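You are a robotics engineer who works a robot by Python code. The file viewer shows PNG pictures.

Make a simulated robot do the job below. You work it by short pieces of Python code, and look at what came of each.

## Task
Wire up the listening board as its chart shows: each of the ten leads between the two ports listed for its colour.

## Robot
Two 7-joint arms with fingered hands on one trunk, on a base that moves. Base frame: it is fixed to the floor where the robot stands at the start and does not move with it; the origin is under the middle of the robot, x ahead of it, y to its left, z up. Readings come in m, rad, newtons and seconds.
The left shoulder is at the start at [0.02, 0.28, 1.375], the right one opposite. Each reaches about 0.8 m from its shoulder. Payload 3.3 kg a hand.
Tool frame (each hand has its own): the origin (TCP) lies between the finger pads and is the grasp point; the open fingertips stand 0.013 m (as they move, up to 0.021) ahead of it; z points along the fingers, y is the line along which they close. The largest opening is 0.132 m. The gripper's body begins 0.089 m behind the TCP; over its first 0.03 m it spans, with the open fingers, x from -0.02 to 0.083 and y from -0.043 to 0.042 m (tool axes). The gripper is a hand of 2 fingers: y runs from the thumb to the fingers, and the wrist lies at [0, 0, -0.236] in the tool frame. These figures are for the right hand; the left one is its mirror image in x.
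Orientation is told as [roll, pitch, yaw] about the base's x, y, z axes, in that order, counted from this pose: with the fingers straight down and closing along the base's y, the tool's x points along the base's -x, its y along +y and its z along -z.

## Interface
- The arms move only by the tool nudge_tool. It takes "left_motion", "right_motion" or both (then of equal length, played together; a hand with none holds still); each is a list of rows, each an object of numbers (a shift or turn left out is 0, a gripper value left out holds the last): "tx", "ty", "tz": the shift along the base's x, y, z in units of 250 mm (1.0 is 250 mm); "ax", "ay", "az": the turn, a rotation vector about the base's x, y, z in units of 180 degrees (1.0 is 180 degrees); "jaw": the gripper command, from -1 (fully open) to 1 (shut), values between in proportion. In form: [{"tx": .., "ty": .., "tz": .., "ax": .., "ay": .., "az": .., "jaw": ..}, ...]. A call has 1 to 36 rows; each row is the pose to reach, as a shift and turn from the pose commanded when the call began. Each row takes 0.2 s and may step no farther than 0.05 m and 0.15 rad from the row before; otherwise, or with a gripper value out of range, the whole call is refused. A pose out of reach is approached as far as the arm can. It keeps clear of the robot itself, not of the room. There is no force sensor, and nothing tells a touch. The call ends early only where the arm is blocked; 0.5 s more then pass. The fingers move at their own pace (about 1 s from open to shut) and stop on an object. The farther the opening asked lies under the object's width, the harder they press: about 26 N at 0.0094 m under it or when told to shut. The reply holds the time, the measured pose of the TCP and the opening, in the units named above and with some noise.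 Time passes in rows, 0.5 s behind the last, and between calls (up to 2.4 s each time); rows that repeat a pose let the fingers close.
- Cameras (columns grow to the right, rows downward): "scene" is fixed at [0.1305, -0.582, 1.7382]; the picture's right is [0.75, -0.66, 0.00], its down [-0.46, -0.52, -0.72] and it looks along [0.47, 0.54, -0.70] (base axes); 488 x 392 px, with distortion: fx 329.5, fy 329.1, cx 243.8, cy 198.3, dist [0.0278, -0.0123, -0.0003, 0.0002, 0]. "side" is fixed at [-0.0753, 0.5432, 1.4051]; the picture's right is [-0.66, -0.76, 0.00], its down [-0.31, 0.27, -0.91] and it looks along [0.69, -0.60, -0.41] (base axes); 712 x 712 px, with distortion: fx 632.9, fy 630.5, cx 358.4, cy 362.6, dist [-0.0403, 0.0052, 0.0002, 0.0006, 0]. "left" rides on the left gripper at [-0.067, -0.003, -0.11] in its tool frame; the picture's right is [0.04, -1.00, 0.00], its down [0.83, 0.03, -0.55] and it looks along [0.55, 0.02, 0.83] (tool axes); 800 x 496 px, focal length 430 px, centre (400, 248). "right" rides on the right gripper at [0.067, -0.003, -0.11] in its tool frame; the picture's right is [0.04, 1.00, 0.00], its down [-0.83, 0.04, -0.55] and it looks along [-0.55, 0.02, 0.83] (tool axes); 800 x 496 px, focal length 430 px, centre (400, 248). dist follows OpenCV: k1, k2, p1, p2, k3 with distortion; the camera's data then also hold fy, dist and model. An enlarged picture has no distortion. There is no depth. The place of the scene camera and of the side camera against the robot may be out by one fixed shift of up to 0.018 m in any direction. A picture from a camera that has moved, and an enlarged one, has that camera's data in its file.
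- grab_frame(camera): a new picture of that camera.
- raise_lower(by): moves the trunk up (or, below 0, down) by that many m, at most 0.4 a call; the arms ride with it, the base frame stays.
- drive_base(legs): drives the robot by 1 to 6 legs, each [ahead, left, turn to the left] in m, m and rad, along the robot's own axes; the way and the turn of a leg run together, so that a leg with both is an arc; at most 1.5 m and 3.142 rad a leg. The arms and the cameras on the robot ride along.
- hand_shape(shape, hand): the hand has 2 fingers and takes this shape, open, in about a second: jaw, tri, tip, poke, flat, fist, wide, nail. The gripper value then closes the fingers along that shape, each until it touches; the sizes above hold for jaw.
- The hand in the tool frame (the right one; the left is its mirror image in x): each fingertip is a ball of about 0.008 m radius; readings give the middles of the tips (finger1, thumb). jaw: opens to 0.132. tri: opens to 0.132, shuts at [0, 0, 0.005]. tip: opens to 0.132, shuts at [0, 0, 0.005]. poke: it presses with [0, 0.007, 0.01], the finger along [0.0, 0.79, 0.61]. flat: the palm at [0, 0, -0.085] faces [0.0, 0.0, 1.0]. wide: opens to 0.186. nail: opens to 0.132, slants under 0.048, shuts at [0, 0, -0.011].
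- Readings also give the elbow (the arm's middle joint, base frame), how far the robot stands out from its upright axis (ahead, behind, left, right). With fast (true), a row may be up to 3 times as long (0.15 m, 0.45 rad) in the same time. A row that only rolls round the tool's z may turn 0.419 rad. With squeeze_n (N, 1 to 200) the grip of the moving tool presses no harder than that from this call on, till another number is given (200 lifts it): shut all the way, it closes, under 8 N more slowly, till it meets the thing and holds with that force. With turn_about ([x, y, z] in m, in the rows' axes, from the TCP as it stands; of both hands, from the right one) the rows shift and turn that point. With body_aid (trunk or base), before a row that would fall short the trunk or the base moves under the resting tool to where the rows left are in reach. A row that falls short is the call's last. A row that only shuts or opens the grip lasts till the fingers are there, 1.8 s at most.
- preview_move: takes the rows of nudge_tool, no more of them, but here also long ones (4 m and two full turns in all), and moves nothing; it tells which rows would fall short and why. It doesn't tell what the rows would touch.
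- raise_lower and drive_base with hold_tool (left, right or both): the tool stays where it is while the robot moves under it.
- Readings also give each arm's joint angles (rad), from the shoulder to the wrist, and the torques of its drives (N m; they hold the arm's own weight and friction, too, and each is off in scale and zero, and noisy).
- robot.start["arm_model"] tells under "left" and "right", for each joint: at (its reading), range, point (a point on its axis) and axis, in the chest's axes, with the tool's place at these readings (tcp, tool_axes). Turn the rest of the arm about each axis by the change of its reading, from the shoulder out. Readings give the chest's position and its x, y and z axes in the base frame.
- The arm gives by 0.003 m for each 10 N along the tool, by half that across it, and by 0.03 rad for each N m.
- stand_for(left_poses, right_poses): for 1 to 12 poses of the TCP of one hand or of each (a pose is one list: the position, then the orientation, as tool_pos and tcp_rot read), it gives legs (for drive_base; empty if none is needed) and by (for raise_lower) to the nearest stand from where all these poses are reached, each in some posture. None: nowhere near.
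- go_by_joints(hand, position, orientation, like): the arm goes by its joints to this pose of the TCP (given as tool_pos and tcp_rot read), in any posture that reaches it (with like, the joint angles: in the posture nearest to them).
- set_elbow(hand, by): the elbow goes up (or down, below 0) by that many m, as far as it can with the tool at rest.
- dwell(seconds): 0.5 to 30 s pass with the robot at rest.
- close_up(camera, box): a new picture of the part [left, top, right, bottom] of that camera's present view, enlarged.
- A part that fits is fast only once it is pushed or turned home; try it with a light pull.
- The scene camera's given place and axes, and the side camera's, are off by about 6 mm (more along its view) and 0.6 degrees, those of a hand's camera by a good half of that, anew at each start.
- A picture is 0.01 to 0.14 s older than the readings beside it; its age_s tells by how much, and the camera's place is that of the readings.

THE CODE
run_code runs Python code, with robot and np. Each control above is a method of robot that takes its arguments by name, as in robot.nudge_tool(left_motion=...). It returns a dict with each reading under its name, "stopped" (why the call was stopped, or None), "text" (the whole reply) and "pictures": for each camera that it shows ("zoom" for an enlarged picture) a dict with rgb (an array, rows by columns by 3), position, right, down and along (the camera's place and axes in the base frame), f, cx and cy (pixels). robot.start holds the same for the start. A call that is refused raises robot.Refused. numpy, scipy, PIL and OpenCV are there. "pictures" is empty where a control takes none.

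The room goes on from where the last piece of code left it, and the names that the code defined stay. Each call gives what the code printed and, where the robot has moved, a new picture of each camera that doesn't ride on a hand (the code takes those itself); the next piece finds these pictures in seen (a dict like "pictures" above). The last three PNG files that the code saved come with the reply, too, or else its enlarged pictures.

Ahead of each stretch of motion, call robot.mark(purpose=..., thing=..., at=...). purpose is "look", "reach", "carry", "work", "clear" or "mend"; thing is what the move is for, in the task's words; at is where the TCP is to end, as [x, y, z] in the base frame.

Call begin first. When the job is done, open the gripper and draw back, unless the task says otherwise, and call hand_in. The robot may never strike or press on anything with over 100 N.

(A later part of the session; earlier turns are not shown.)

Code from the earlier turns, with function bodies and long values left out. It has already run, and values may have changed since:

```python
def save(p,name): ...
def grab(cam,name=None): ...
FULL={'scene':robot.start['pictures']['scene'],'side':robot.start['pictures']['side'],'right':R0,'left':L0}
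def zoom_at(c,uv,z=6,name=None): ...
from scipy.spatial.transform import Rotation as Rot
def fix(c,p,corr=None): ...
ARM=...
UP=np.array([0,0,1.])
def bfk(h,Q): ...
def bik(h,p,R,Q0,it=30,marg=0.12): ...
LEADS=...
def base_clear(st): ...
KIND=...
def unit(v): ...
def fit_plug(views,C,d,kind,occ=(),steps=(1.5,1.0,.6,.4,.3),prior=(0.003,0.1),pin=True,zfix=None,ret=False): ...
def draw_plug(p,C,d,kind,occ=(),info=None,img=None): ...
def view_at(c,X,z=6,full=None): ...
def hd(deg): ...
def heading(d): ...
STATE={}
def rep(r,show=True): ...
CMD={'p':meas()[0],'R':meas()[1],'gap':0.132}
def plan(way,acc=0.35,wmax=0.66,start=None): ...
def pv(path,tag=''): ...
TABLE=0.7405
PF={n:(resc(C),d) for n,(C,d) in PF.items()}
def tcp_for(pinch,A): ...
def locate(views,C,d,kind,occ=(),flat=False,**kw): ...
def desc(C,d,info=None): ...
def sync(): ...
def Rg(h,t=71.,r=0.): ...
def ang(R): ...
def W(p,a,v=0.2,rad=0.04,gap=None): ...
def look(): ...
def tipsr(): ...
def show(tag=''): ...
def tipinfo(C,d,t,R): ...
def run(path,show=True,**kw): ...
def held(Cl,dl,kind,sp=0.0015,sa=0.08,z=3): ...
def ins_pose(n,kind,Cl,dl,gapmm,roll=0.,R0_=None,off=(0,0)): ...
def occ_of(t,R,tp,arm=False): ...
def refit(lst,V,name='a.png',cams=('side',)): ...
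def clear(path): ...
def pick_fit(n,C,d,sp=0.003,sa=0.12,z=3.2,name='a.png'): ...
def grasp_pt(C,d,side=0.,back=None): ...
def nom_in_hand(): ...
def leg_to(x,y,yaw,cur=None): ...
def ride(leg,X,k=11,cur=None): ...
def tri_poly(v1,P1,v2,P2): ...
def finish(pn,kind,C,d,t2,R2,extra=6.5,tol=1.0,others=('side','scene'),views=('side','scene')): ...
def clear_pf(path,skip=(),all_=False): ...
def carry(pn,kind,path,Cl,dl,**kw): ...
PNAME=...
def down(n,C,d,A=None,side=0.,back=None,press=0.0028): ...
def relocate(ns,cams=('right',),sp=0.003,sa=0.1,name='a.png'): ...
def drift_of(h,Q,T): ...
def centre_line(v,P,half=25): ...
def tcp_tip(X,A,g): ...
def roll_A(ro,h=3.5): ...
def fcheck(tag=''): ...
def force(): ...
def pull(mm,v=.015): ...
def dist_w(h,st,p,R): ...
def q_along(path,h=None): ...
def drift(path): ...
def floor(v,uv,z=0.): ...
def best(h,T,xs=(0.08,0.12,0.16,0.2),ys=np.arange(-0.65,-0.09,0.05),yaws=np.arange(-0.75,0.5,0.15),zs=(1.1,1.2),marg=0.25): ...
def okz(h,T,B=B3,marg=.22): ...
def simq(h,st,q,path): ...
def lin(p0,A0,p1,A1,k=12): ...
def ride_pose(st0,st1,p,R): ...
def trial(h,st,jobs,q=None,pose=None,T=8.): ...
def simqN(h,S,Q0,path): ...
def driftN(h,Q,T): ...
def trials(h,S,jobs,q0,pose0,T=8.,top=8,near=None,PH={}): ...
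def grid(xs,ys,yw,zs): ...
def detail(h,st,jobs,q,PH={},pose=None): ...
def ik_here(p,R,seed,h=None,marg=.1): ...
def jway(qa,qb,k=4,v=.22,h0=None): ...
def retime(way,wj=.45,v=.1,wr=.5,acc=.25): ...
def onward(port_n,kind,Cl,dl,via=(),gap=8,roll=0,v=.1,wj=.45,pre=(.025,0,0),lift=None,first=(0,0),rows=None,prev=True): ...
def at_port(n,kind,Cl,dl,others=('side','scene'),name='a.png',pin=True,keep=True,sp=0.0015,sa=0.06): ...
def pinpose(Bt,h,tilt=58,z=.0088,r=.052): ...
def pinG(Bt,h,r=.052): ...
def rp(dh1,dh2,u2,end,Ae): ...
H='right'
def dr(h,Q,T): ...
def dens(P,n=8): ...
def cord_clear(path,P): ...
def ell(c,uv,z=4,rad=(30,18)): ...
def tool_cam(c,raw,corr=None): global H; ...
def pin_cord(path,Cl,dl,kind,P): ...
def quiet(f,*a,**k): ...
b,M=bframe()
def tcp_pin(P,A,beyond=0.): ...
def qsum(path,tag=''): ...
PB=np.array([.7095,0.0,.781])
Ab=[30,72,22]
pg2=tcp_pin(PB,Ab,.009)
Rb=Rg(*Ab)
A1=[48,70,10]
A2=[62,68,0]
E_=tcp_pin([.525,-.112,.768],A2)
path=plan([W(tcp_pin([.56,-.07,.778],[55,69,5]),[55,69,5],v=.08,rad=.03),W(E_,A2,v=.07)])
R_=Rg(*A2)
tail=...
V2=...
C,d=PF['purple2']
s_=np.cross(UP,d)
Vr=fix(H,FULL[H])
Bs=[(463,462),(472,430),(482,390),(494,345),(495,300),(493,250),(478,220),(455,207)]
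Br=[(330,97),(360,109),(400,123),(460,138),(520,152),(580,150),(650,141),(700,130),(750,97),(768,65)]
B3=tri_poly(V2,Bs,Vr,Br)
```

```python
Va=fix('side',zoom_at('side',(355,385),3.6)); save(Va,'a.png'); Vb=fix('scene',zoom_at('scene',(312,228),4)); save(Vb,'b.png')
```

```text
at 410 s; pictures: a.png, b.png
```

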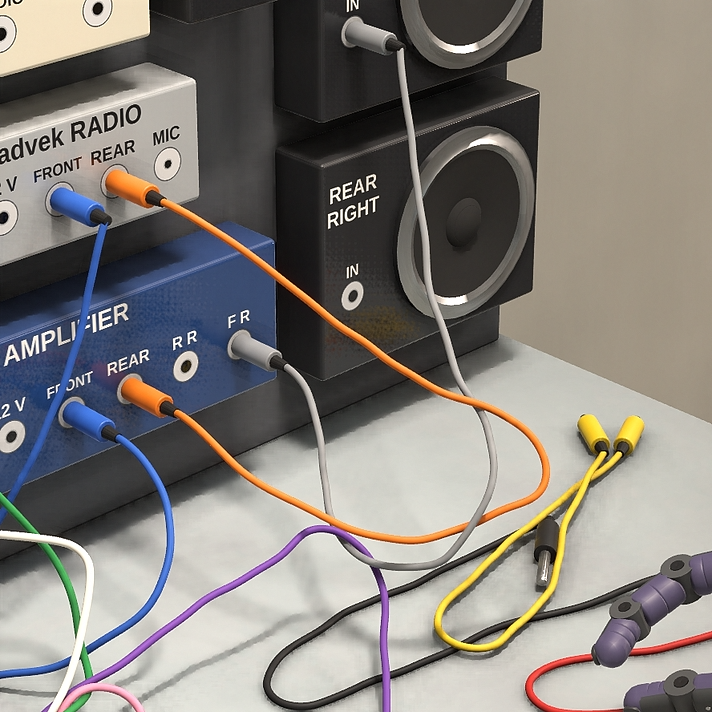

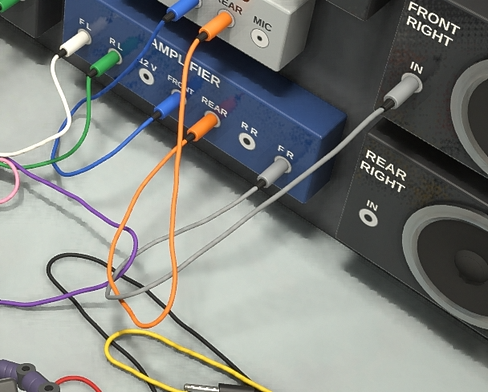

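```python
gU=tri_poly(Va,[(402,50),(412,150),(425,250),(440,330),(465,395),(490,440),(490,490),(465,540),(425,566)],Vb,[(380,110),(340,142),(300,174),(255,208),(215,240),(175,272),(140,290),(112,295)])
gL=tri_poly(Va,[(288,368),(315,410),(323,470),(330,520),(365,560),(410,567)],Vb,[(255,190),(225,208),(190,224),(155,241),(125,265),(110,285)])
oU=tri_poly(Va,[(165,204),(250,260),(330,318),(400,365),(445,394),(500,412),(535,440),(547,475)],Vb,[(193,42),(183,80),(180,130),(176,190),(172,235),(176,270),(172,300),(160,320)])
oL=tri_poly(Va,[(175,413),(215,445),(255,482),(320,513),(380,537),(440,535),(500,512),(540,488)],Vb,[(187,140),(160,165),(135,195),(118,228),(111,260),(117,295),(130,317),(145,326)])
for n_,X_ in (('gU',gU),('gL',gL),('oU',oU),('oL',oL)): print(n_,X_.round(3).tolist())
Cn,dn=nom_in_hand()
for pn_,rolls in (('S_RR',(-20,0,20)),('A_RR',(-45,45))):
    for ro in rolls:
        Rr=Rot.from_rotvec(np.radians(ro)*M[0]).as_matrix()@Rg(3.5,69,0); p_,R_=ins_pose(pn_,'big',Cn,dn,-30,R0_=Rr); pth=[(p_-s*M[0],R_,.013) for s in (0,.02,.04,.07,.1,.13)]
        print(pn_,ro,[(n_,[cord_clear([x],X_[:,:3])[0] for x in pth]) for n_,X_ in (('gU',gU),('gL',gL),('oU',oU),('oL',oL))])
```

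```text
gU [[0.818, -0.26, 1.008, 0.0], [0.796, -0.246, 0.976, 0.0], [0.773, -0.233, 0.944, 0.0], [0.745, -0.217, 0.91, 0.0], [0.716, -0.204, 0.881, 0.0], [0.682, -0.194, 0.858, 0.0], [0.657, -0.18, 0.841, 0.0], [0.646, -0.16, 0.824, 0.0]]
gL [[0.812, -0.173, 0.842, 0.0], [0.782, -0.165, 0.833, 0.0], [0.756, -0.149, 0.818, 0.0], [0.73, -0.133, 0.8, 0.0], [0.697, -0.129, 0.79, 0.0], [0.669, -0.137, 0.793, 0.0]]
oU [[0.804, -0.087, 0.967, 0.0], [0.777, -0.103, 0.95, 0.0], [0.752, -0.126, 0.926, 0.0], [0.721, -0.154, 0.896, 0.0], [0.696, -0.175, 0.876, 0.0], [0.68, -0.196, 0.863, 0.0], [0.663, -0.209, 0.852, 0.0], [0.649, -0.211, 0.838, 0.0]]
oL [[0.811, -0.092, 0.842, 0.001], [0.775, -0.093, 0.836, 0.0], [0.739, -0.097, 0.826, 0.0], [0.705, -0.11, 0.819, 0.0], [0.679, -0.128, 0.811, 0.0], [0.652, -0.16, 0.818, 0.0], [0.636, -0.189, 0.832, 0.0], [0.641, -0.202, 0.828, 0.0]]
S_RR -20 [('gU', [-10.7, 5.6, 16.4, 18.2, 18.7, 25.1]), ('gL', [35.9, 42.9, 51.4, 69.7, 88.4, 89.6]), ('oU', [28.0, 21.1, 18.0, 14.3, 8.3, 2.8]), ('oL', [49.8, 52.0, 45.6, 37.4, 33.9, 22.0])]
S_RR 0 [('gU', [12.7, 20.0, 18.6, 15.4, 16.3, 27.3]), ('gL', [43.0, 50.7, 58.8, 73.8, 89.4, 101.2]), ('oU', [43.3, 37.7, 32.5, 29.3, 17.5, 8.9]), ('oL', [67.1, 67.1, 60.6, 52.0, 47.0, 34.0])]
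S_RR 20 [('gU', [27.1, 25.1, 20.5, 15.9, 23.9, 36.8]), ('gL', [55.5, 61.6, 68.7, 79.5, 91.5, 108.9]), ('oU', [58.9, 53.0, 46.9, 41.7, 29.0, 23.8]), ('oL', [81.2, 79.2, 74.0, 65.2, 60.8, 49.1])]
A_RR -45 [('gU', [50.9, 47.5, 43.5, 32.6, 29.1, 26.3]), ('gL', [25.3, 22.6, 20.9, 20.1, 21.7, 31.3]), ('oU', [5.4, 6.3, 0.5, -6.3, -2.0, 7.9]), ('oL', [-9.4, -9.9, -9.2, -7.6, -1.5, 6.6])]
A_RR 45 [('gU', [-18.9, -15.3, -13.9, -11.3, -6.3, 2.2]), ('gL', [2.0, -0.3, -4.7, 0.1, 17.8, 35.4]), ('oU', [-17.7, -18.4, -11.8, -0.1, 11.4, 13.2]), ('oL', [17.0, 17.7, 15.4, 5.2, 2.3, -10.1])]
at 410 s; pictures: none, as the robot has not moved
```

```python
LOOPS=[gU[:,:3],gL[:,:3],oU[:,:3],oL[:,:3]]
C,d=PF['purple2']; t,R=sync()
for hp in (36,42):
    A=[hp,71.5,0]; p1=tcp_for(grasp_pt(C,d,0,.003),A); ph=p1+[0,0,.018]-.005*hd(hp)
    path=plan([W(ph+[0,0,.025]-.01*hd(hp),A,v=.15,rad=.03,gap=.026),W(ph,A,v=.08,rad=.002),W(p1,A,v=.05)]); qsum(path,'pick'); pv(path)
    st0=dict(p=p1,R=Rg(*A),gap=0.)
    for ro in (-48,):
        Rr=Rot.from_rotvec(np.radians(ro)*M[0]).as_matrix()@Rg(3.5,71,0); pi,Ri=ins_pose('A_RR','big',Cn,dn,8,R0_=Rr); Ai=ang(Ri); pe,_=ins_pose('A_RR','big',Cn,dn,-37,R0_=Rr)
        p2=plan([W(p1+[0,0,.03],A,rad=.02,v=.1),W([.64,-.05,.855],[22,72,-22],v=.1,rad=.05),W([.715,-.108,.862],[8,75,-42],v=.1,rad=.04),W(pi-.02*M[0]+[0,0,.003],Ai,v=.08,rad=.02),W(pi,Ai,v=.05),W(pe,Ai,v=.05)],start=st0)
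        qsum(path+p2,str((hp,ro,Ai.round()))); print([cord_clear(p2,X_)[:3] for X_ in LOOPS]); pv((path+p2)[1::2])
```

```text
pick 10 err 0.3 min [ 0.3   0.06 -1.45  1.48  0.77 -0.72  1.53] max [ 0.36  1.02 -1.26  2.38  1.25 -0.57  2.01] end [ 0.36  0.06 -1.26  1.48  1.12 -0.59  1.76]
 10 every row is in reach
(36, -48, array([  4.,  71., -48.])) 36 err 0.4 min [ 0.3  -0.18 -1.45  0.75  0.77 -0.72  0.58] max [ 0.8   1.02 -0.45  2.38  1.44 -0.37  2.01] end [ 0.8  -0.18 -0.45  0.75  1.19 -0.37  0.84]
[(39.6, 'F1', 18), (22.1, 'F0', 20), (-7.5, 'F1', 17), (-10.6, 'T2', 24)]
 18 right hand would fall short: row 10, 11, 12, 13, 14, 15, 16, 17 (row 10: the arm would meet the robot's body; short by 0.014 m and 0.052 rad; another posture of the arm reaches the last pose; with body_aid the robot looks for a place from which the rows are in reach)
pick 10 err 0.3 min [ 0.33  0.18 -1.45  1.57  0.77 -0.73  1.65] max [ 0.39  1.02 -1.3   2.38  1.12 -0.57  2.01] end [ 0.39  0.18 -1.3   1.57  1.   -0.62  1.86]
 10 every row is in reach
(42, -48, array([  4.,  71., -48.])) 37 err 0.4 min [ 0.33 -0.18 -1.45  0.75  0.77 -0.76  0.58] max [ 0.8   1.02 -0.45  2.38  1.44 -0.37  2.01] end [ 0.8  -0.18 -0.45  0.75  1.19 -0.37  0.84]
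[(39.6, 'F1', 19), (22.1, 'F0', 21), (-7.7, 'F1', 18), (-10.5, 'T2', 25)]
 18 right hand would fall short: row 11, 12, 13, 14, 15, 16, 17 (row 11: the arm would meet the robot's body; short by 0.026 m and 0.105 rad; another posture of the arm reaches the last pose; with body_aid the robot looks for a place from which the rows are in reach)
at 410 s; pictures: scene, side
```

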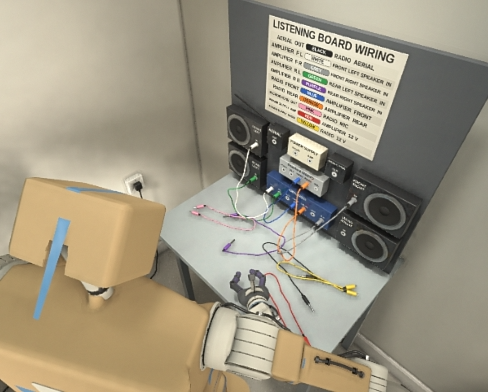

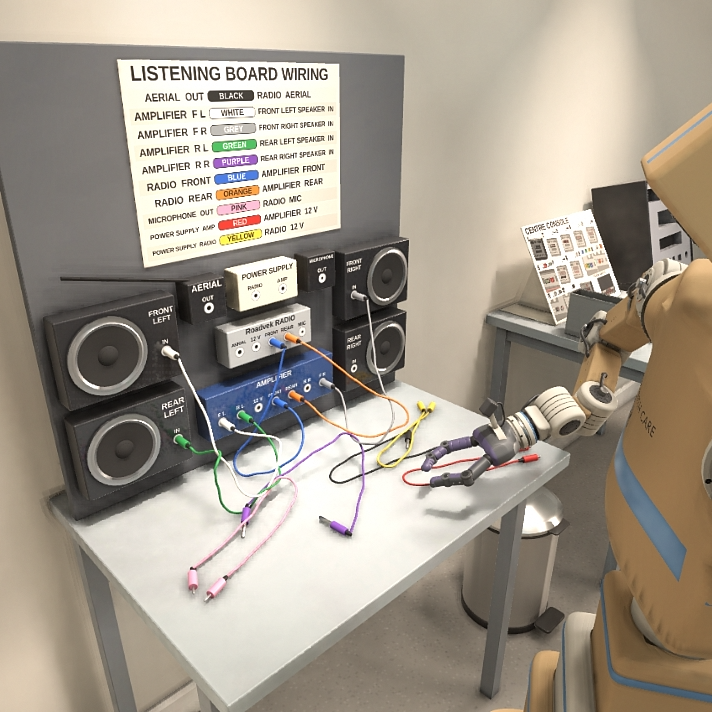

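```python
PF0=dict(PF)
try:
    for n,(x,y,h) in dict(purple1=(.59,.03,35),pink1=(.56,.08,45),pink2=(.54,.06,45)).items(): PF[n]=(np.array([x,y,TABLE+.0065]),hd(h))
    S=grid(np.arange(.05,.24,.03),np.arange(-.15,.26,.05),np.arange(0.,.9,.1),(1.123,1.2)); print(len(S))
    qc=np.array(STATE['right_joint angles'])
    jobs=[('purple2','A_RR',-48),('purple1','S_RR',20),('pink1','R_MIC',20),('pink2','MIC',0)]
    trials('right',S,jobs,qc,None,top=14,PH={'purple2':38})
finally: PF.update(PF0)
```

```text
908
[ 0.2  -0.05  0.    1.12] err 0.5 marg 0.19 elbow z 0.85 [[-0.0, 0.05], [0.03, 0.03], [-0.01, 0.05], [-0.04, 0.08]]
[ 0.23 -0.05  0.1   1.2 ] err 0.5 marg 0.16 elbow z 0.91 [[0.0, 0.05], [0.04, 0.02], [0.0, 0.05], [-0.12, 0.12]]
[ 0.08 -0.1   0.5   1.12] err 0.5 marg 0.18 elbow z 0.85 [[-0.02, 0.05], [0.03, 0.02], [-0.01, 0.05], [-0.22, 0.14]]
[ 0.17 -0.05  0.1   1.12] err 0.5 marg 0.13 elbow z 0.85 [[-0.0, 0.05], [0.03, 0.03], [-0.0, 0.05], [-0.04, 0.08]]
[ 0.14 -0.05  0.1   1.12] err 0.5 marg 0.13 elbow z 0.86 [[0.0, 0.04], [0.03, 0.03], [0.0, 0.05], [-0.01, 0.08]]
[ 0.2  -0.05  0.2   1.2 ] err 0.5 marg 0.14 elbow z 0.92 [[-0.0, 0.05], [0.04, 0.02], [0.01, 0.05], [-0.13, 0.12]]
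[ 0.14 -0.1   0.5   1.2 ] err 0.5 marg 0.13 elbow z 0.91 [[-0.02, 0.05], [0.04, 0.02], [-0.0, 0.05], [-0.12, 0.12]]
[ 0.17 -0.1   0.4   1.2 ] err 0.5 marg 0.13 elbow z 0.91 [[-0.01, 0.05], [0.04, 0.02], [-0.0, 0.05], [-0.12, 0.12]]
[ 0.11 -0.1   0.6   1.2 ] err 0.5 marg 0.13 elbow z 0.91 [[-0.02, 0.05], [0.04, 0.01], [0.0, 0.05], [-0.13, 0.12]]
[ 0.17 -0.05  0.    1.12] err 0.5 marg 0.11 elbow z 0.86 [[0.0, 0.05], [0.03, 0.03], [-0.0, 0.05], [-0.01, 0.08]]
[ 0.08 -0.15  0.8   1.2 ] err 0.5 marg 0.13 elbow z 0.91 [[-0.04, 0.05], [0.04, 0.01], [-0.0, 0.05], [-0.12, 0.12]]
[ 0.11 -0.15  0.7   1.2 ] err 0.5 marg 0.12 elbow z 0.91 [[-0.03, 0.06], [0.04, 0.02], [-0.0, 0.05], [-0.11, 0.12]]
[ 0.05 -0.15  0.7   1.12] err 0.5 marg 0.16 elbow z 0.84 [[-0.04, 0.05], [0.04, 0.02], [-0.01, 0.05], [-0.18, 0.13]]
[ 0.17 -0.05  0.4   1.2 ] err 0.5 marg 0.12 elbow z 0.91 [[-0.02, 0.05], [0.04, 0.01], [0.0, 0.05], [-0.15, 0.14]]
at 410 s; pictures: none, as the robot has not moved
```

```python
def chain(pts,n=6):
    out=[]
    for (pa,Aa),(pb,Ab_) in zip(pts[:-1],pts[1:]): out+=lin(np.array(pa,float),np.array(Aa,float),np.array(pb,float),np.array(Ab_,float),n)
    return out
def portpose(n,ro,g):
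    k=[KIND[c] for c,v in LEADS.items() if n in v][0]; Rr=Rot.from_rotvec(np.radians(ro)*M[0]).as_matrix()@Rg(3.5,70,0); p_,R_=ins_pose(n,k,Cn,dn,g,R0_=Rr); return p_,ang(R_)
def pick(x,y,h,up=0.,tl=71.5): A=[h,tl,0]; return tcp_for([x,y,TABLE+.0084+up],A),A
def scan(h,S,segs,q0,near=None,top=10):
    S=np.array(S,float); N=len(S); lo_,hi_=ARM[h]['rng'].T; Q=np.tile(q0,(N,1)); x,Tt,_,_=bfk(h,Q); Rz=Rot.from_euler('z',S[:,2:3]).as_matrix(); P0=np.einsum('nij,nj->ni',Rz,x)+S[:,[0,1,3]]; A0=np.array([ang(r) for r in Rz@Tt]); p1,A1=segs[0][0]; A1=np.array(A1,float)
    for s in np.linspace(0,1,11)[1:]:
        P=P0+(p1-P0)*s; Rr=np.array([Rg(*a) for a in A0+(A1-A0)*s]); Q,e=bik(h,np.einsum('nji,nj->ni',Rz,P-S[:,[0,1,3]]),Rz.transpose(0,2,1)@Rr,Q,marg=.03,it=12)
    MG=[];E=e.copy();DR=[]; last=segs[0][0]; WR=np.full(N,9.)
    for sg in segs:
        if sg[0] is not last: QQ,e=simqN(h,S,Q,chain([last,sg[0]],10)); Q=QQ[-1]
        QQ,e=simqN(h,S,Q,chain(sg)); Q=QQ[-1]; E=np.maximum(E,e); MG.append(np.minimum(QQ-lo_-[0,.15,0,.45,0,0,0],hi_-QQ).min((0,2))); DR.append(driftN(h,QQ,7.)[:,0]); last=sg[-1]
        Pj=bfk(h,QQ.reshape(-1,7))[2].reshape(len(QQ),N,7,3); WR=np.minimum(WR,np.linalg.norm(Pj[:,:,5,:2],axis=2).min(0))
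    MG=np.array(MG); DR=np.array(DR); cost=E*100-np.minimum(MG,.3).sum(0)*.5-np.minimum(MG.min(0),.3)+np.maximum(0,.3-WR)*5
    if near is not None: cost+=.2*np.linalg.norm((S-near)*[1,1,.35,1],axis=1)
    for i in np.argsort(cost)[:top]: print(S[i].round(2),'err',round(E[i]*1000,1),'marg',MG[:,i].round(2),'drift',DR[:,i].round(2),'wrist r',round(WR[i],2))
segs=[[pick(.562,.022,38,.04),pick(.562,.022,38),pick(.562,.022,38,.03),([.64,-.05,.855],[22,72,-22]),([.715,-.108,.862],[8,75,-42]),portpose('A_RR',-48,20),portpose('A_RR',-48,-35)],
      [([.66,-.06,.83],[30,72,20]),([.72,-.02,.80],[30,72,20]),([.54,-.07,.77],[55,70,0])],
      [pick(.59,.03,40,.04),pick(.59,.03,40),pick(.59,.03,40,.03),([.62,-.12,.91],[28,71,8]),([.68,-.25,.89],[12,71,18]),portpose('S_RR',20,20),portpose('S_RR',20,-35)],
      [pick(.56,.08,45,.04),pick(.56,.08,45),pick(.56,.08,45,.03),([.68,-.06,.95],[22,71,10]),portpose('R_MIC',20,20),portpose('R_MIC',20,-20)],
      [pick(.54,.06,45,.04),pick(.54,.06,45),pick(.54,.06,45,.03),([.68,-.08,1.0],[22,71,10]),portpose('MIC',15,20),portpose('MIC',15,-20)]]
S=grid(np.arange(.02,.24,.03),np.arange(-.2,.21,.05),np.arange(-.1,.9,.1),(1.123,1.2)); print(len(S))
scan('right',S,segs,qc,near=[.119,-.191,.598,1.123],top=14)
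```

```text
1250
[ 0.08 -0.05  0.3   1.12] err 0.5 marg [0.14 0.51 0.21 0.47 0.42] drift [-0.06  0.    0.06  0.03  0.01] wrist r 0.3
[ 0.11 -0.05  0.2   1.12] err 0.5 marg [0.13 0.45 0.27 0.36 0.34] drift [-0.06  0.    0.06  0.02  0.01] wrist r 0.27
[ 0.05 -0.1   0.5   1.12] err 0.5 marg [0.03 0.55 0.24 0.46 0.4 ] drift [-0.1   0.01  0.08  0.    0.01] wrist r 0.33
[ 0.05 -0.15  0.8   1.2 ] err 0.5 marg [0.03 0.58 0.25 0.45 0.29] drift [-0.13  0.01  0.11 -0.   -0.05] wrist r 0.33
[ 0.08 -0.1   0.4   1.12] err 0.5 marg [0.03 0.48 0.24 0.37 0.38] drift [-0.09  0.01  0.07 -0.02 -0.  ] wrist r 0.3
[ 0.02 -0.15  0.7   1.12] err 0.5 marg [0.03 0.53 0.22 0.43 0.4 ] drift [-0.15  0.01  0.08 -0.03 -0.03] wrist r 0.36
[ 0.02 -0.1   0.6   1.12] err 0.5 marg [0.03 0.48 0.19 0.49 0.39] drift [-0.1   0.01  0.09  0.02 -0.02] wrist r 0.36
[ 0.08 -0.1   0.6   1.2 ] err 0.5 marg [0.03 0.52 0.2  0.45 0.3 ] drift [-0.1   0.01  0.1   0.01 -0.01] wrist r 0.3
[ 0.05 -0.05  0.4   1.12] err 0.5 marg [0.15 0.43 0.1  0.52 0.11] drift [-0.07  0.01  0.07  0.04  0.04] wrist r 0.33
[ 0.08 -0.05  0.4   1.12] err 0.5 marg [0.03 0.5  0.17 0.4  0.3 ] drift [-0.09  0.01  0.08  0.02 -0.1 ] wrist r 0.3
[ 0.08 -0.15  0.7   1.2 ] err 0.5 marg [0.03 0.56 0.26 0.35 0.17] drift [-0.12  0.01  0.1  -0.01 -0.08] wrist r 0.3
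[ 0.05 -0.1   0.6   1.12] err 0.5 marg [0.03 0.47 0.14 0.39 0.29] drift [-0.14  0.01  0.1  -0.02 -0.  ] wrist r 0.33
[ 0.02 -0.1   0.7   1.12] err 0.5 marg [0.03 0.48 0.15 0.38 0.28] drift [-0.15  0.01  0.11  0.02 -0.08] wrist r 0.36
[ 0.05 -0.15  0.6   1.12] err 0.5 marg [0.03 0.46 0.22 0.33 0.12] drift [-0.14  0.01  0.06 -0.04 -0.07] wrist r 0.33
at 410 s; pictures: none, as the robot has not moved
```

```python
leg=leg_to(.09,-.05,.27); X=np.array([STATE['left_tool_pos'],STATE['left_elbow'],STATE['right_tool_pos'],STATE['right_elbow']]); T,S_=ride(leg,X); print(np.round(leg,3),base_clear(S_).min().round(3)); print(T[::5].round(2).tolist())
C,d=PF['purple2']; A=[38,71.5,0]; p1=tcp_for(grasp_pt(C,d,0,.003),A)
robot.mark(purpose='reach',thing='purple lead, plug',at=[float(x) for x in p1])
r=rep(robot.drive_base(legs=[leg]),False); print(r['stopped'],STATE['robot x, y, heading'],STATE['chest position'])
for c in ('side','scene'): FULL[c]=grab(c)
t,R=sync(); print(t,ang(R)); relocate(['purple2'],cams=('side','right'),sp=.002,sa=.05); C,d=PF['purple2']; p1=tcp_for(grasp_pt(C,d,0,.003),A); ph=p1+[0,0,.018]-.005*hd(38)
path=plan([W(ph+[0,0,.02]-.01*hd(38),A,v=.15,rad=.03,gap=.025),W(ph,A,v=.08)]); qsum(path,'pick'); 
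st0=dict(p=p1,R=Rg(*A),gap=0.); pi,Ai=portpose('A_RR',-48,8); pe,_=portpose('A_RR',-48,-37)
p2=plan([W(p1+[0,0,.03],A,rad=.02,v=.1),W([.64,-.05,.855],[22,72,-22],v=.1,rad=.05),W([.715,-.108,.862],[8,75,-42],v=.1,rad=.04),W(pi-.02*M[0]+[0,0,.003],Ai,v=.08,rad=.02),W(pi,Ai,v=.05),W(pe,Ai,v=.05)],start=st0)
qsum(path+[(p1,Rg(*A),0.)]+p2); ok=pv((path+[(p1,Rg(*A),0.)]+p2))
```

```text
[ 0.046  0.144 -0.328] 0.161
[[[0.22, 0.31, 0.82], [-0.23, 0.13, 0.93], [0.52, -0.14, 0.81], [0.47, -0.58, 0.95]], [[0.28, 0.36, 0.82], [-0.18, 0.25, 0.93], [0.5, -0.13, 0.81], [0.38, -0.56, 0.95]], [[0.35, 0.4, 0.82], [-0.12, 0.37, 0.93], [0.49, -0.12, 0.81], [0.31, -0.52, 0.95]]]
None [0.0952, -0.0485, 0.268] [0.1044, -0.0459, 1.1197]
[ 0.493 -0.125  0.809] [42.931 67.712  0.318]
purple2 C [0.565 0.022 0.747] head 9.3 pitch 0.2 inl [80, 83]/[103, 86] med [0.049, 0.014]
pick 8 err 0.2 min [ 0.33  0.42 -1.45  1.81  0.76 -0.69  1.93] max [ 0.46  1.02 -1.39  2.38  0.8  -0.57  2.02] end [ 0.46  0.42 -1.39  1.81  0.76 -0.63  2.  ]
 35 err 0.4 min [ 0.33  0.05 -1.45  0.78  0.74 -0.91  1.02] max [ 0.9   1.02 -1.08  2.38  1.4  -0.57  2.05] end [ 0.9   0.05 -1.08  0.78  0.85 -0.75  1.4 ]
 35 every row is in reach
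at 412 s; pictures: scene, side, a.png
```

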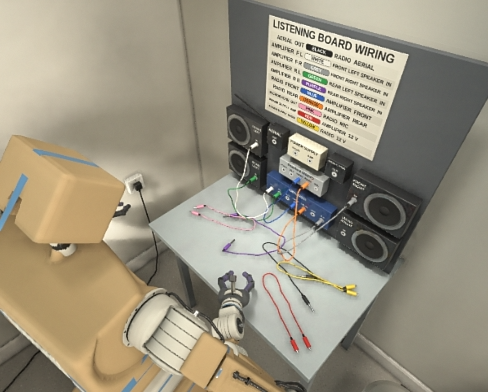

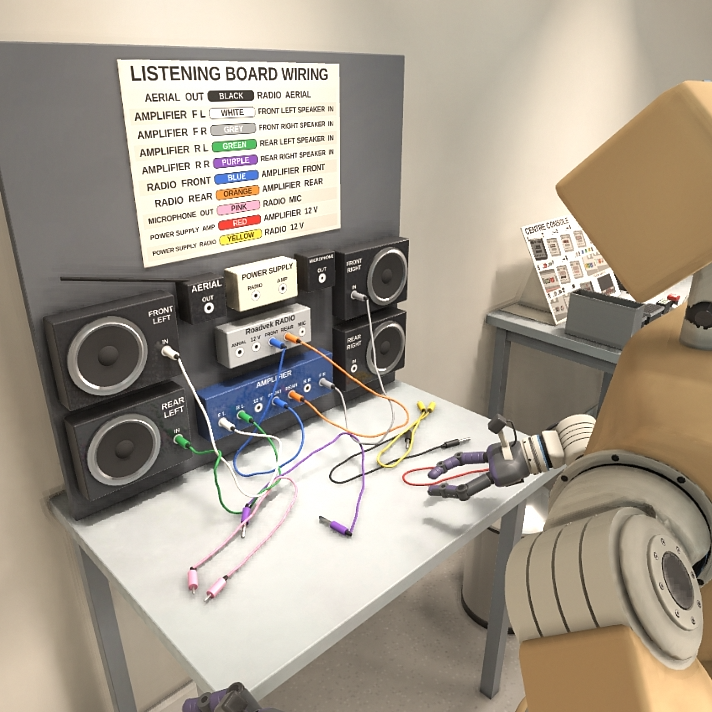

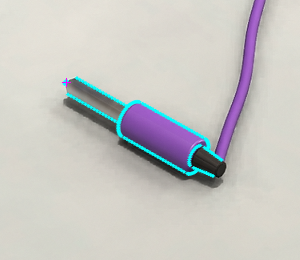

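```python
run(path)
for c in ('side','scene'): FULL[c]=grab(c)
C,d,info=pick_fit('purple2',C,d,sp=.002,sa=.06,z=2.2); t,R=show(); save(view_at(H,C,1.2),'b.png')
CB=np.vstack([C-.022*d,B3[1:5,:3]]); CB[1:3,2]=[TABLE+.0035,TABLE+.0022]
for hp in (34,38,42,46):
    for bk in (.004,.002,0):
        A=[hp,71.5,0]; p1=tcp_for(grasp_pt(C,d,0,bk),A); print(hp,bk,cord_clear([(p1,Rg(*A),.024)],CB)[:2],cord_clear([(p1,Rg(*A),.013)],CB)[:2],clear_pf([(p1,Rg(*A),.024)])[0][:2])
```

```text
t 414.9 rows 8 at [0.555 0.015 0.77 ] [38.3 71.3  0. ] err [ 0.6 -0.3  2. ] gap 0.0244 q [ 0.45  0.43 -1.37  1.83  0.75 -0.64  1.99]
purple2 C [0.564 0.022 0.746] head 9.1 pitch 0.2 inl [88]/[95] med [0.024]
 pic [0.554 0.015 0.769] [38.1 71.2  0.2] err [-0.1 -0.3  1. ] tips [[21.3, 6.5], [-20.8, 4.9]]
34 0.004 (-1.5, 'F0') (-1.6, 'F0') (3.6, 'F0')
34 0.002 (-1.0, 'F0') (-1.1, 'F0') (3.6, 'F0')
34 0 (-0.3, 'F0') (-0.7, 'F0') (3.6, 'F0')
38 0.004 (-0.8, 'F0') (-1.0, 'F0') (3.0, 'F0')
38 0.002 (-0.3, 'F0') (-0.5, 'F0') (3.0, 'T0')
38 0 (0.1, 'F0') (0.1, 'F0') (2.8, 'T0')
42 0.004 (-0.1, 'F0') (-0.3, 'F0') (2.3, 'F0')
42 0.002 (0.4, 'F0') (0.4, 'F0') (2.2, 'T0')
42 0 (1.2, 'F0') (1.1, 'F1') (1.8, 'T0')
46 0.004 (0.7, 'F0') (0.7, 'F1') (1.5, 'F0')
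46 0.002 (1.6, 'F0') (1.1, 'T0') (1.5, 'F0')
46 0 (1.9, 'F1') (1.4, 'T0') (0.9, 'T0')
at 415 s; pictures: scene, side, a.png, b.png
```

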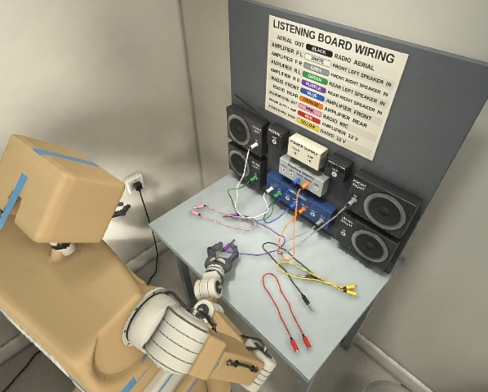

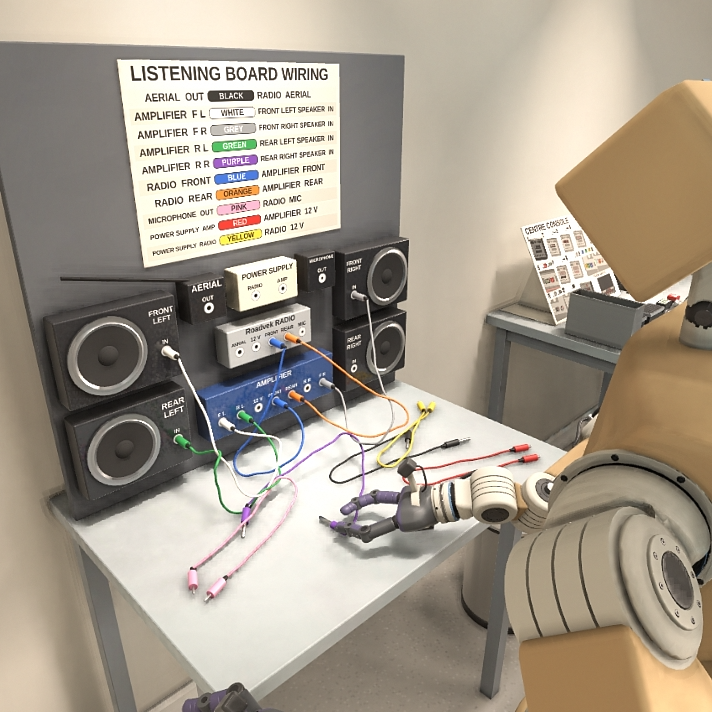

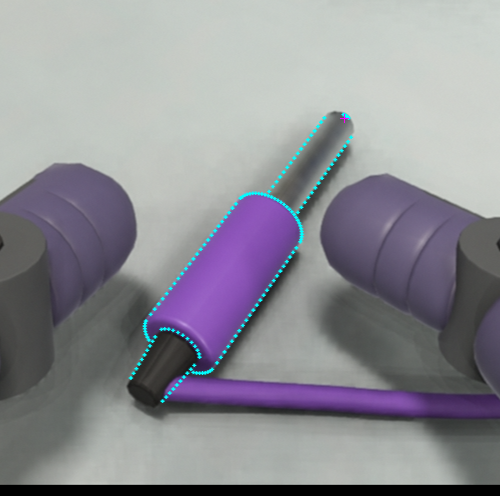

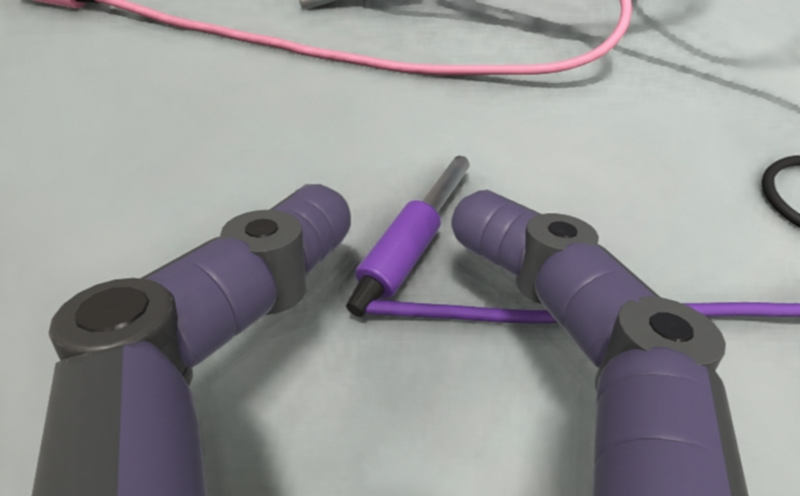

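```python
def close_skew(n,C,d,name='b.png'):
    k=KIND[n[:-1]]; run([(CMD['p'],CMD['R'],0.0)]*2,squeeze_n=26); p,t,R=look(); occ=occ_of(t,R,tipsr()); v=view_at(H,C+.004*d,2.3 if k=='big' else 2.7); hh=ang(R)[0]; dh=(heading(d)-hh+180)%360-180
    C2,d2,info=locate([v],C,hd(hh+.3*dh),k,occ,sp=.002,sa=.06+abs(np.radians(dh))*.3,flat=True); C2,d2,info=fit_plug([v],C2,d2,k,occ,steps=(.5,.4,.3,.3),prior=(0.002,0.015)); print('held',desc(C2,d2,info)); tipinfo(C2,d2,t,R)
    save(draw_plug(v,C2,d2,k,occ),name); return (C2-t)@R,d2@R
C1,d1,up=down('purple2',C,d,[41,71.5,0],0.,.0025)
if up<2.0: Cl,dl=close_skew('purple2',C1,d1,'a.png'); print(Cl,dl)
```

```text
t 416.2 rows 4 at [0.561 0.018 0.749] [40.9 72.   0.1] err [ 2.1 -0.3  2.1] gap 0.0249 q [ 0.45  0.44 -1.37  1.74  0.65 -0.53  2.09]
down C [0.563 0.022 0.749] head 9.3 pitch 0.6 inl [109]/[109] med [0.016]
tip along 11.0 radial 17.8 up -0.3; tip along -12.5 radial 17.2 up 0.9; 
pad above axis 0.3 pad above table by pose 9.1 7.9
t 417.2 rows 2 at [0.56  0.018 0.748] [41.1 71.9  0.4] err [1.1 0.3 1.5] gap 0.0081 q [ 0.46  0.44 -1.37  1.74  0.65 -0.53  2.09]
held C [0.565 0.022 0.747] head 22.1 pitch 1.0 inl [93]/[94] med [0.027]
tip along 2.1 radial 13.5 up 1.3; tip along -7.7 radial 14.6 up 1.0; 
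[-0.     0.001  0.009] [0.31  0.328 0.892]
at 417 s; pictures: scene, side, b.png, a.png
```

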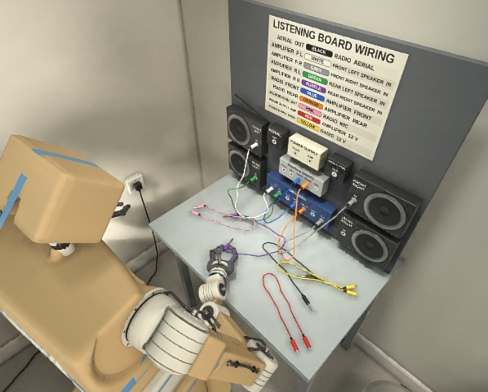

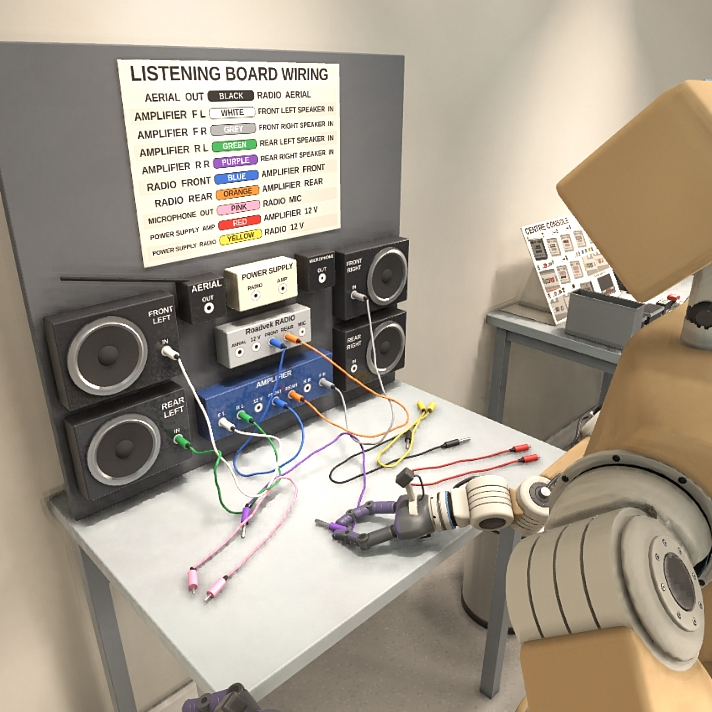

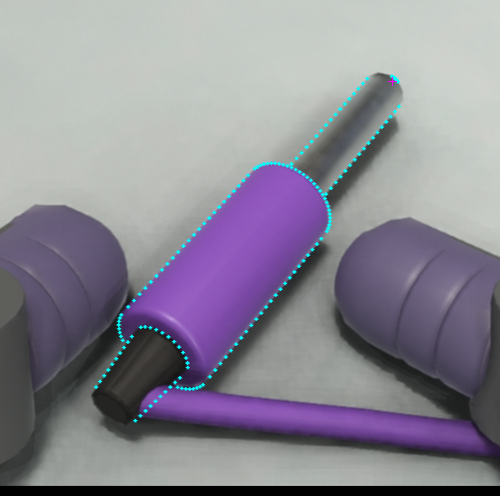

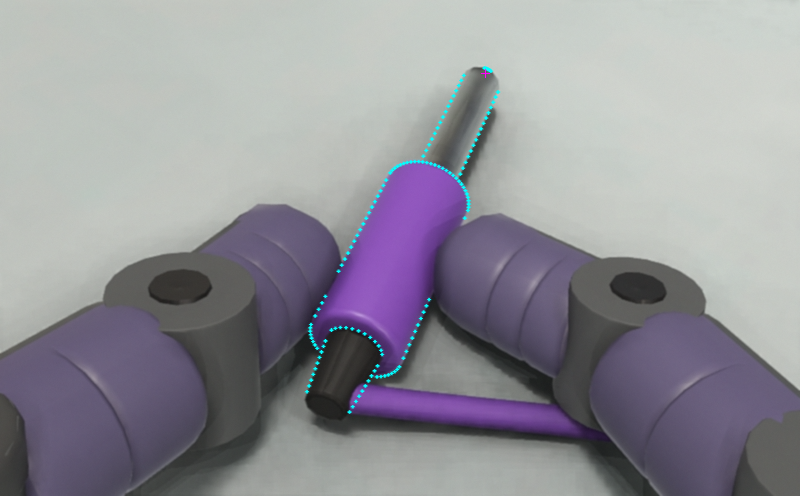

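```python
pn='A_RR'; kind='big'; t=CMD['p']; A=ang(CMD['R'])
robot.mark(purpose='carry',thing=f'purple lead to port {PNAME[pn]}',at=[float(x) for x in portpose(pn,-48,-30)[0]])
path=plan([W(t+[0,0,.008],A,v=.03,rad=.003),W(t+[.008,-.008,.032],A+[-2,0,-2],v=.06)]); run(path)
Cl,dl,t,R,im=held(Cl*[1,0,1],unit(np.array([.32,.1,.94])),kind,sa=.14); save(im,'a.png'); print(Cl,dl,ang(R))
```

```text
t 418.6 rows 4 at [0.567 0.009 0.778] [38.9 71.7 -2. ] err [ 0.6 -0.9 -1.3] gap 0.0057 q [ 0.48  0.46 -1.36  1.85  0.72 -0.65  1.99]
C [0.575 0.014 0.774] head 33.1 pitch 2.5 inl [97]/[98] med [0.014] {0: -0.0, 1: -0.02, 2: -0.0, 3: 0.0, 4: 0.02, 5: 0.01, 6: 0.01}
tip along -2.4 radial 11.6 up 3.0; tip along -5.2 radial 13.9 up 2.4; 
[-0.001  0.001  0.009] [0.348 0.101 0.932] [38.857 71.842 -1.918]
at 419 s; pictures: scene, side, a.png
```

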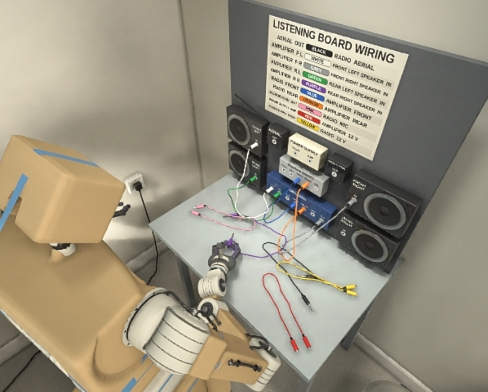

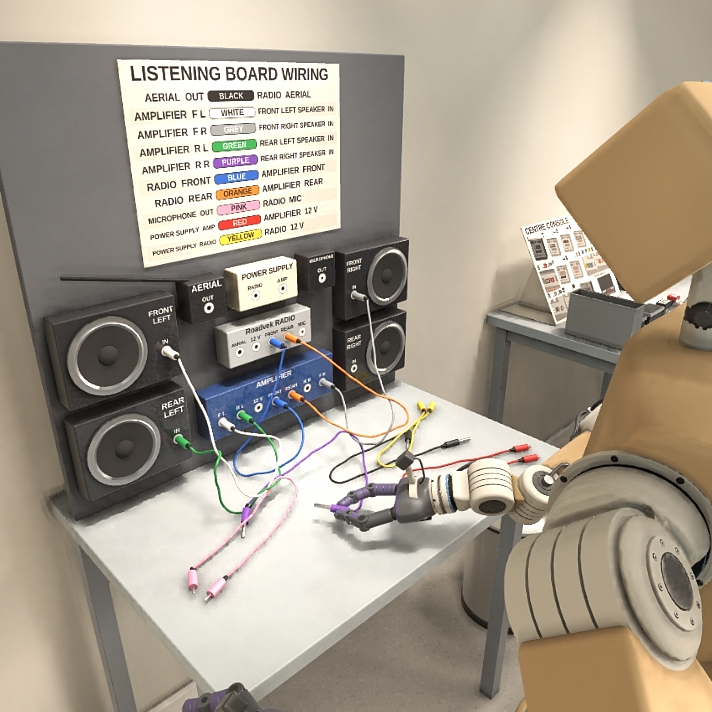

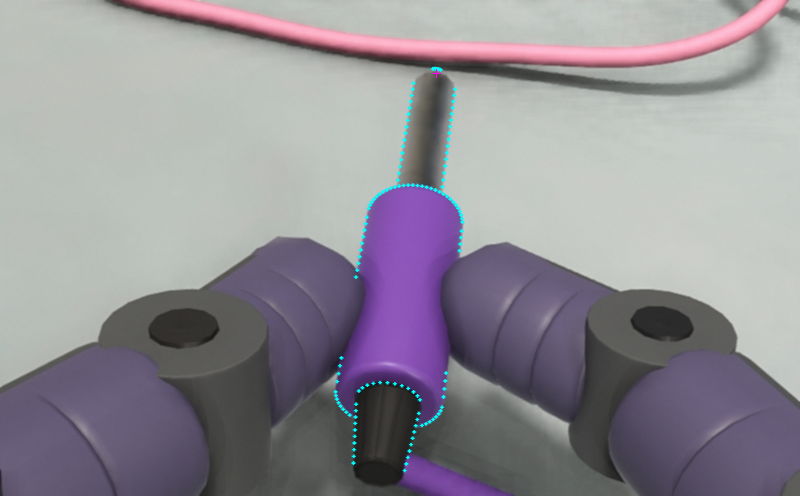

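```python
dl=unit(np.array([.36,.015,.93])); Cl=np.array([Cl[0],0.,Cl[2]])
for via in ([([.635,-.04,.85],[.45,.5,.4]),([.712,-.102,.864],[.85,.9,.85])],):
    path,ok=onward(pn,kind,Cl,dl,via=via,gap=7,roll=-50,lift=None,rows=36,pre=(.02,.003,.004),wj=.45)
    qsum(path); print([cord_clear(path,X_)[:3] for X_ in LOOPS],[pin_cord(path,Cl,dl,kind,X_) for X_ in LOOPS])
    print([(cord_clear(path[i:i+1],LOOPS[2])[0],cord_clear(path[i:i+1],LOOPS[3])[0]) for i in range(8,len(path),2)])
```

```text
21 {'board': (47.5, 'F0', 18), 'table': (52.3, 'T0', 0), 'plugs': (21.6, 'T0', 'A_REAR', 18)} pin (3.8, 20) seated (5.7, 'T1', 'A_REAR', 0) drift (-0.08, 0.118, array([ 0.81,  0.06, -1.07,  1.01,  1.09, -0.84,  1.1 ]))
 22 every row is in reach
 21 err 0.3 min [ 0.48  0.06 -1.36  1.01  0.72 -0.99  0.84] max [ 0.81  0.46 -1.07  1.88  1.44 -0.65  1.99] end [ 0.81  0.06 -1.07  1.01  1.09 -0.84  1.1 ]
[(47.4, 'F1', 17), (23.6, 'F0', 20), (-4.4, 'F1', 16), (-9.9, 'T1', 18)] [(76.0, 12), (21.7, 20), (47.9, 15), (14.2, 13)]
[(85.9, 62.2), (59.2, 44.9), (33.0, 28.7), (10.8, 12.5), (-4.4, 0.6), (-2.1, -9.9), (3.2, -8.1)]
at 419 s; pictures: scene, side
```

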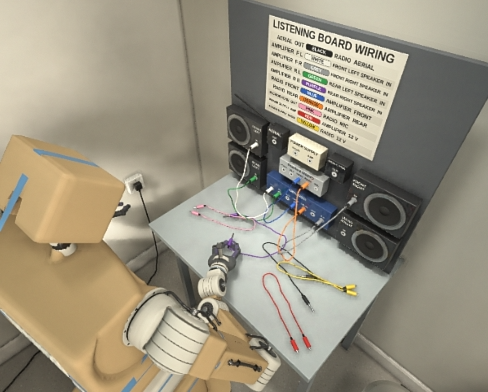

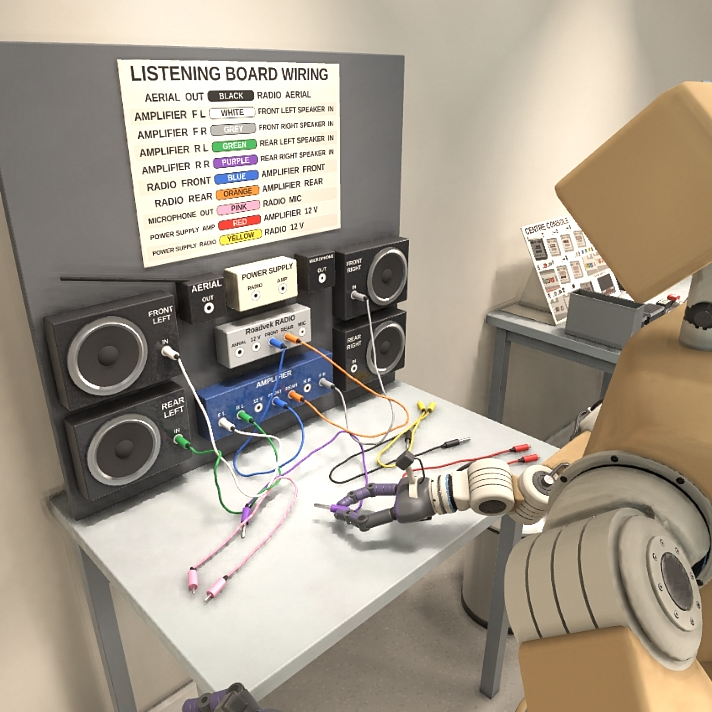

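```python
path,ok=onward(pn,kind,Cl,dl,via=via,gap=7,roll=-50,lift=None,rows=36,pre=(.02,.003,.004),wj=.38,v=.085)
if ok: C,d,t2,R2,e1=carry(pn,kind,path,Cl,dl,sp=.002); save(FULL['right'],'b.png')
```

```text
24 {'board': (47.5, 'F0', 21), 'table': (50.2, 'T0', 0), 'plugs': (21.6, 'T0', 'A_REAR', 21)} pin (3.8, 23) seated (5.7, 'T1', 'A_REAR', 0) drift (-0.07, 0.102, array([ 0.81,  0.06, -1.06,  1.01,  1.09, -0.84,  1.1 ]))
 25 every row is in reach
t 423.8 rows 24 at [ 0.791 -0.13   0.842] [  4.7  68.1 -50.3] err [ 0.4 -0.4 -3.6] gap 0.0049 q [ 0.7  -0.07 -0.73  1.04  1.07 -0.58  0.83]
ports ['A_RR'] cam shift [-0.3 -0.6  0.1 -0.   0.  -0.1] rms 0.0
hand only: gap 7.1 left -3.89 up -0.37 yaw -3.9 pitch 2.6 [73] [82]
joint:     gap 7.3 left -3.84 up -0.35 yaw -4.1 pitch 2.4 [77, 13] [86, 25] [0.034, 0.111] | others [(88, [7.3, -0.3, 2.5]), (83, [7.3, -0.3, 2.5])]
tip along -1.9 radial 11.4 up 9.7; tip along -4.5 radial 13.7 up -9.2;
at 424 s; pictures: scene, side, a.png, b.png
```

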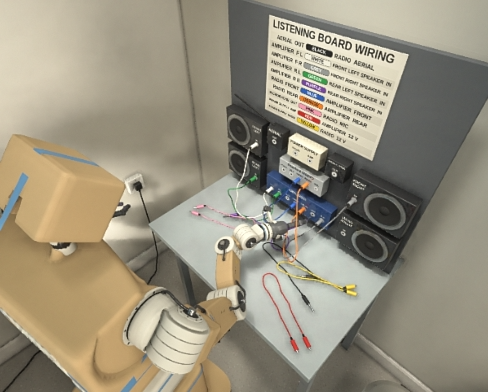

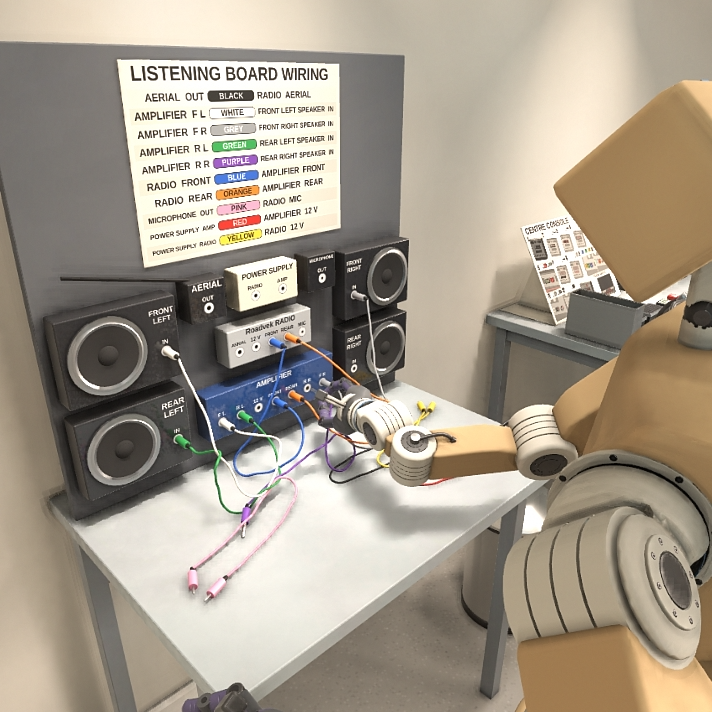

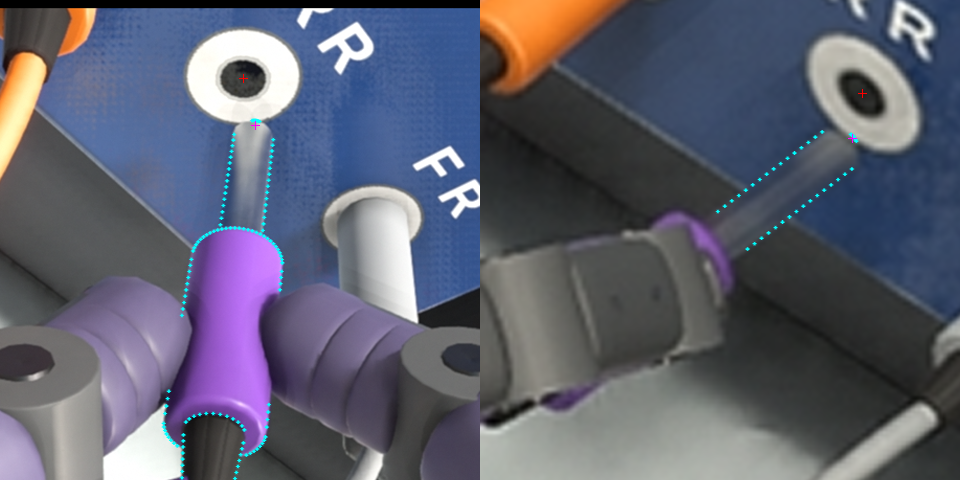

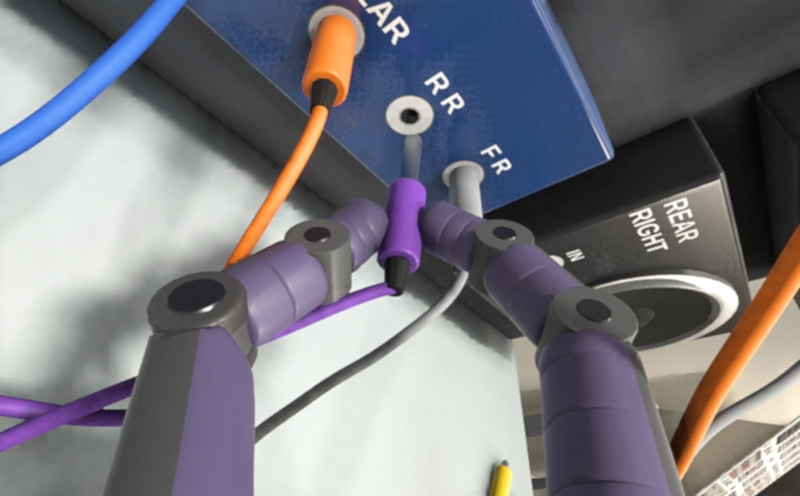

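```python
Cl_,dl_=(C-t2)@R2,d@R2; pe,Re=ins_pose(pn,kind,Cl_,dl_,-32,R0_=R2); print(ang(Re),clear([(pe,Re,.013),(pe,Re,.019)]))
Cl,dl,ok=finish(pn,kind,C,d,t2,R2,extra=7.0,tol=0.9,others=('scene',),views=('scene',))
```

```text
[ 11.665  64.367 -49.794] {'board': (6.7, 'F0', 1), 'table': (71.0, 'T1', 1), 'plugs': (7.3, 'T1', 'A_REAR', 0)}
{'board': (41.5, 'F0', 4), 'table': (68.4, 'T1', 0), 'plugs': (20.5, 'T0', 'A_REAR', 4)}
t 425.0 rows 5 at [ 0.797 -0.13   0.848] [ 12.2  64.  -50.2] err [ 1.1 -0.3  3.1] gap 0.005 q [ 0.68  0.   -0.7   1.17  0.97 -0.66  0.79]
hand only: gap 1.8 left 0.33 up 2.10 yaw 0.7 pitch -0.1 [70] [78]
joint:     gap 1.7 left 0.28 up 2.08 yaw 0.7 pitch -0.1 [73, 6] [78, 11] [0.025, 0.099] | others [(76, [1.7, 2.1, -0.1]), (75, [1.7, 2.1, -0.0])]
tip along -2.4 radial 11.4 up 10.0; tip along -4.8 radial 13.8 up -9.1; 
tip changed in hand by 0.44
NOT PUSHED
at 425 s; pictures: scene, side, b.png
```

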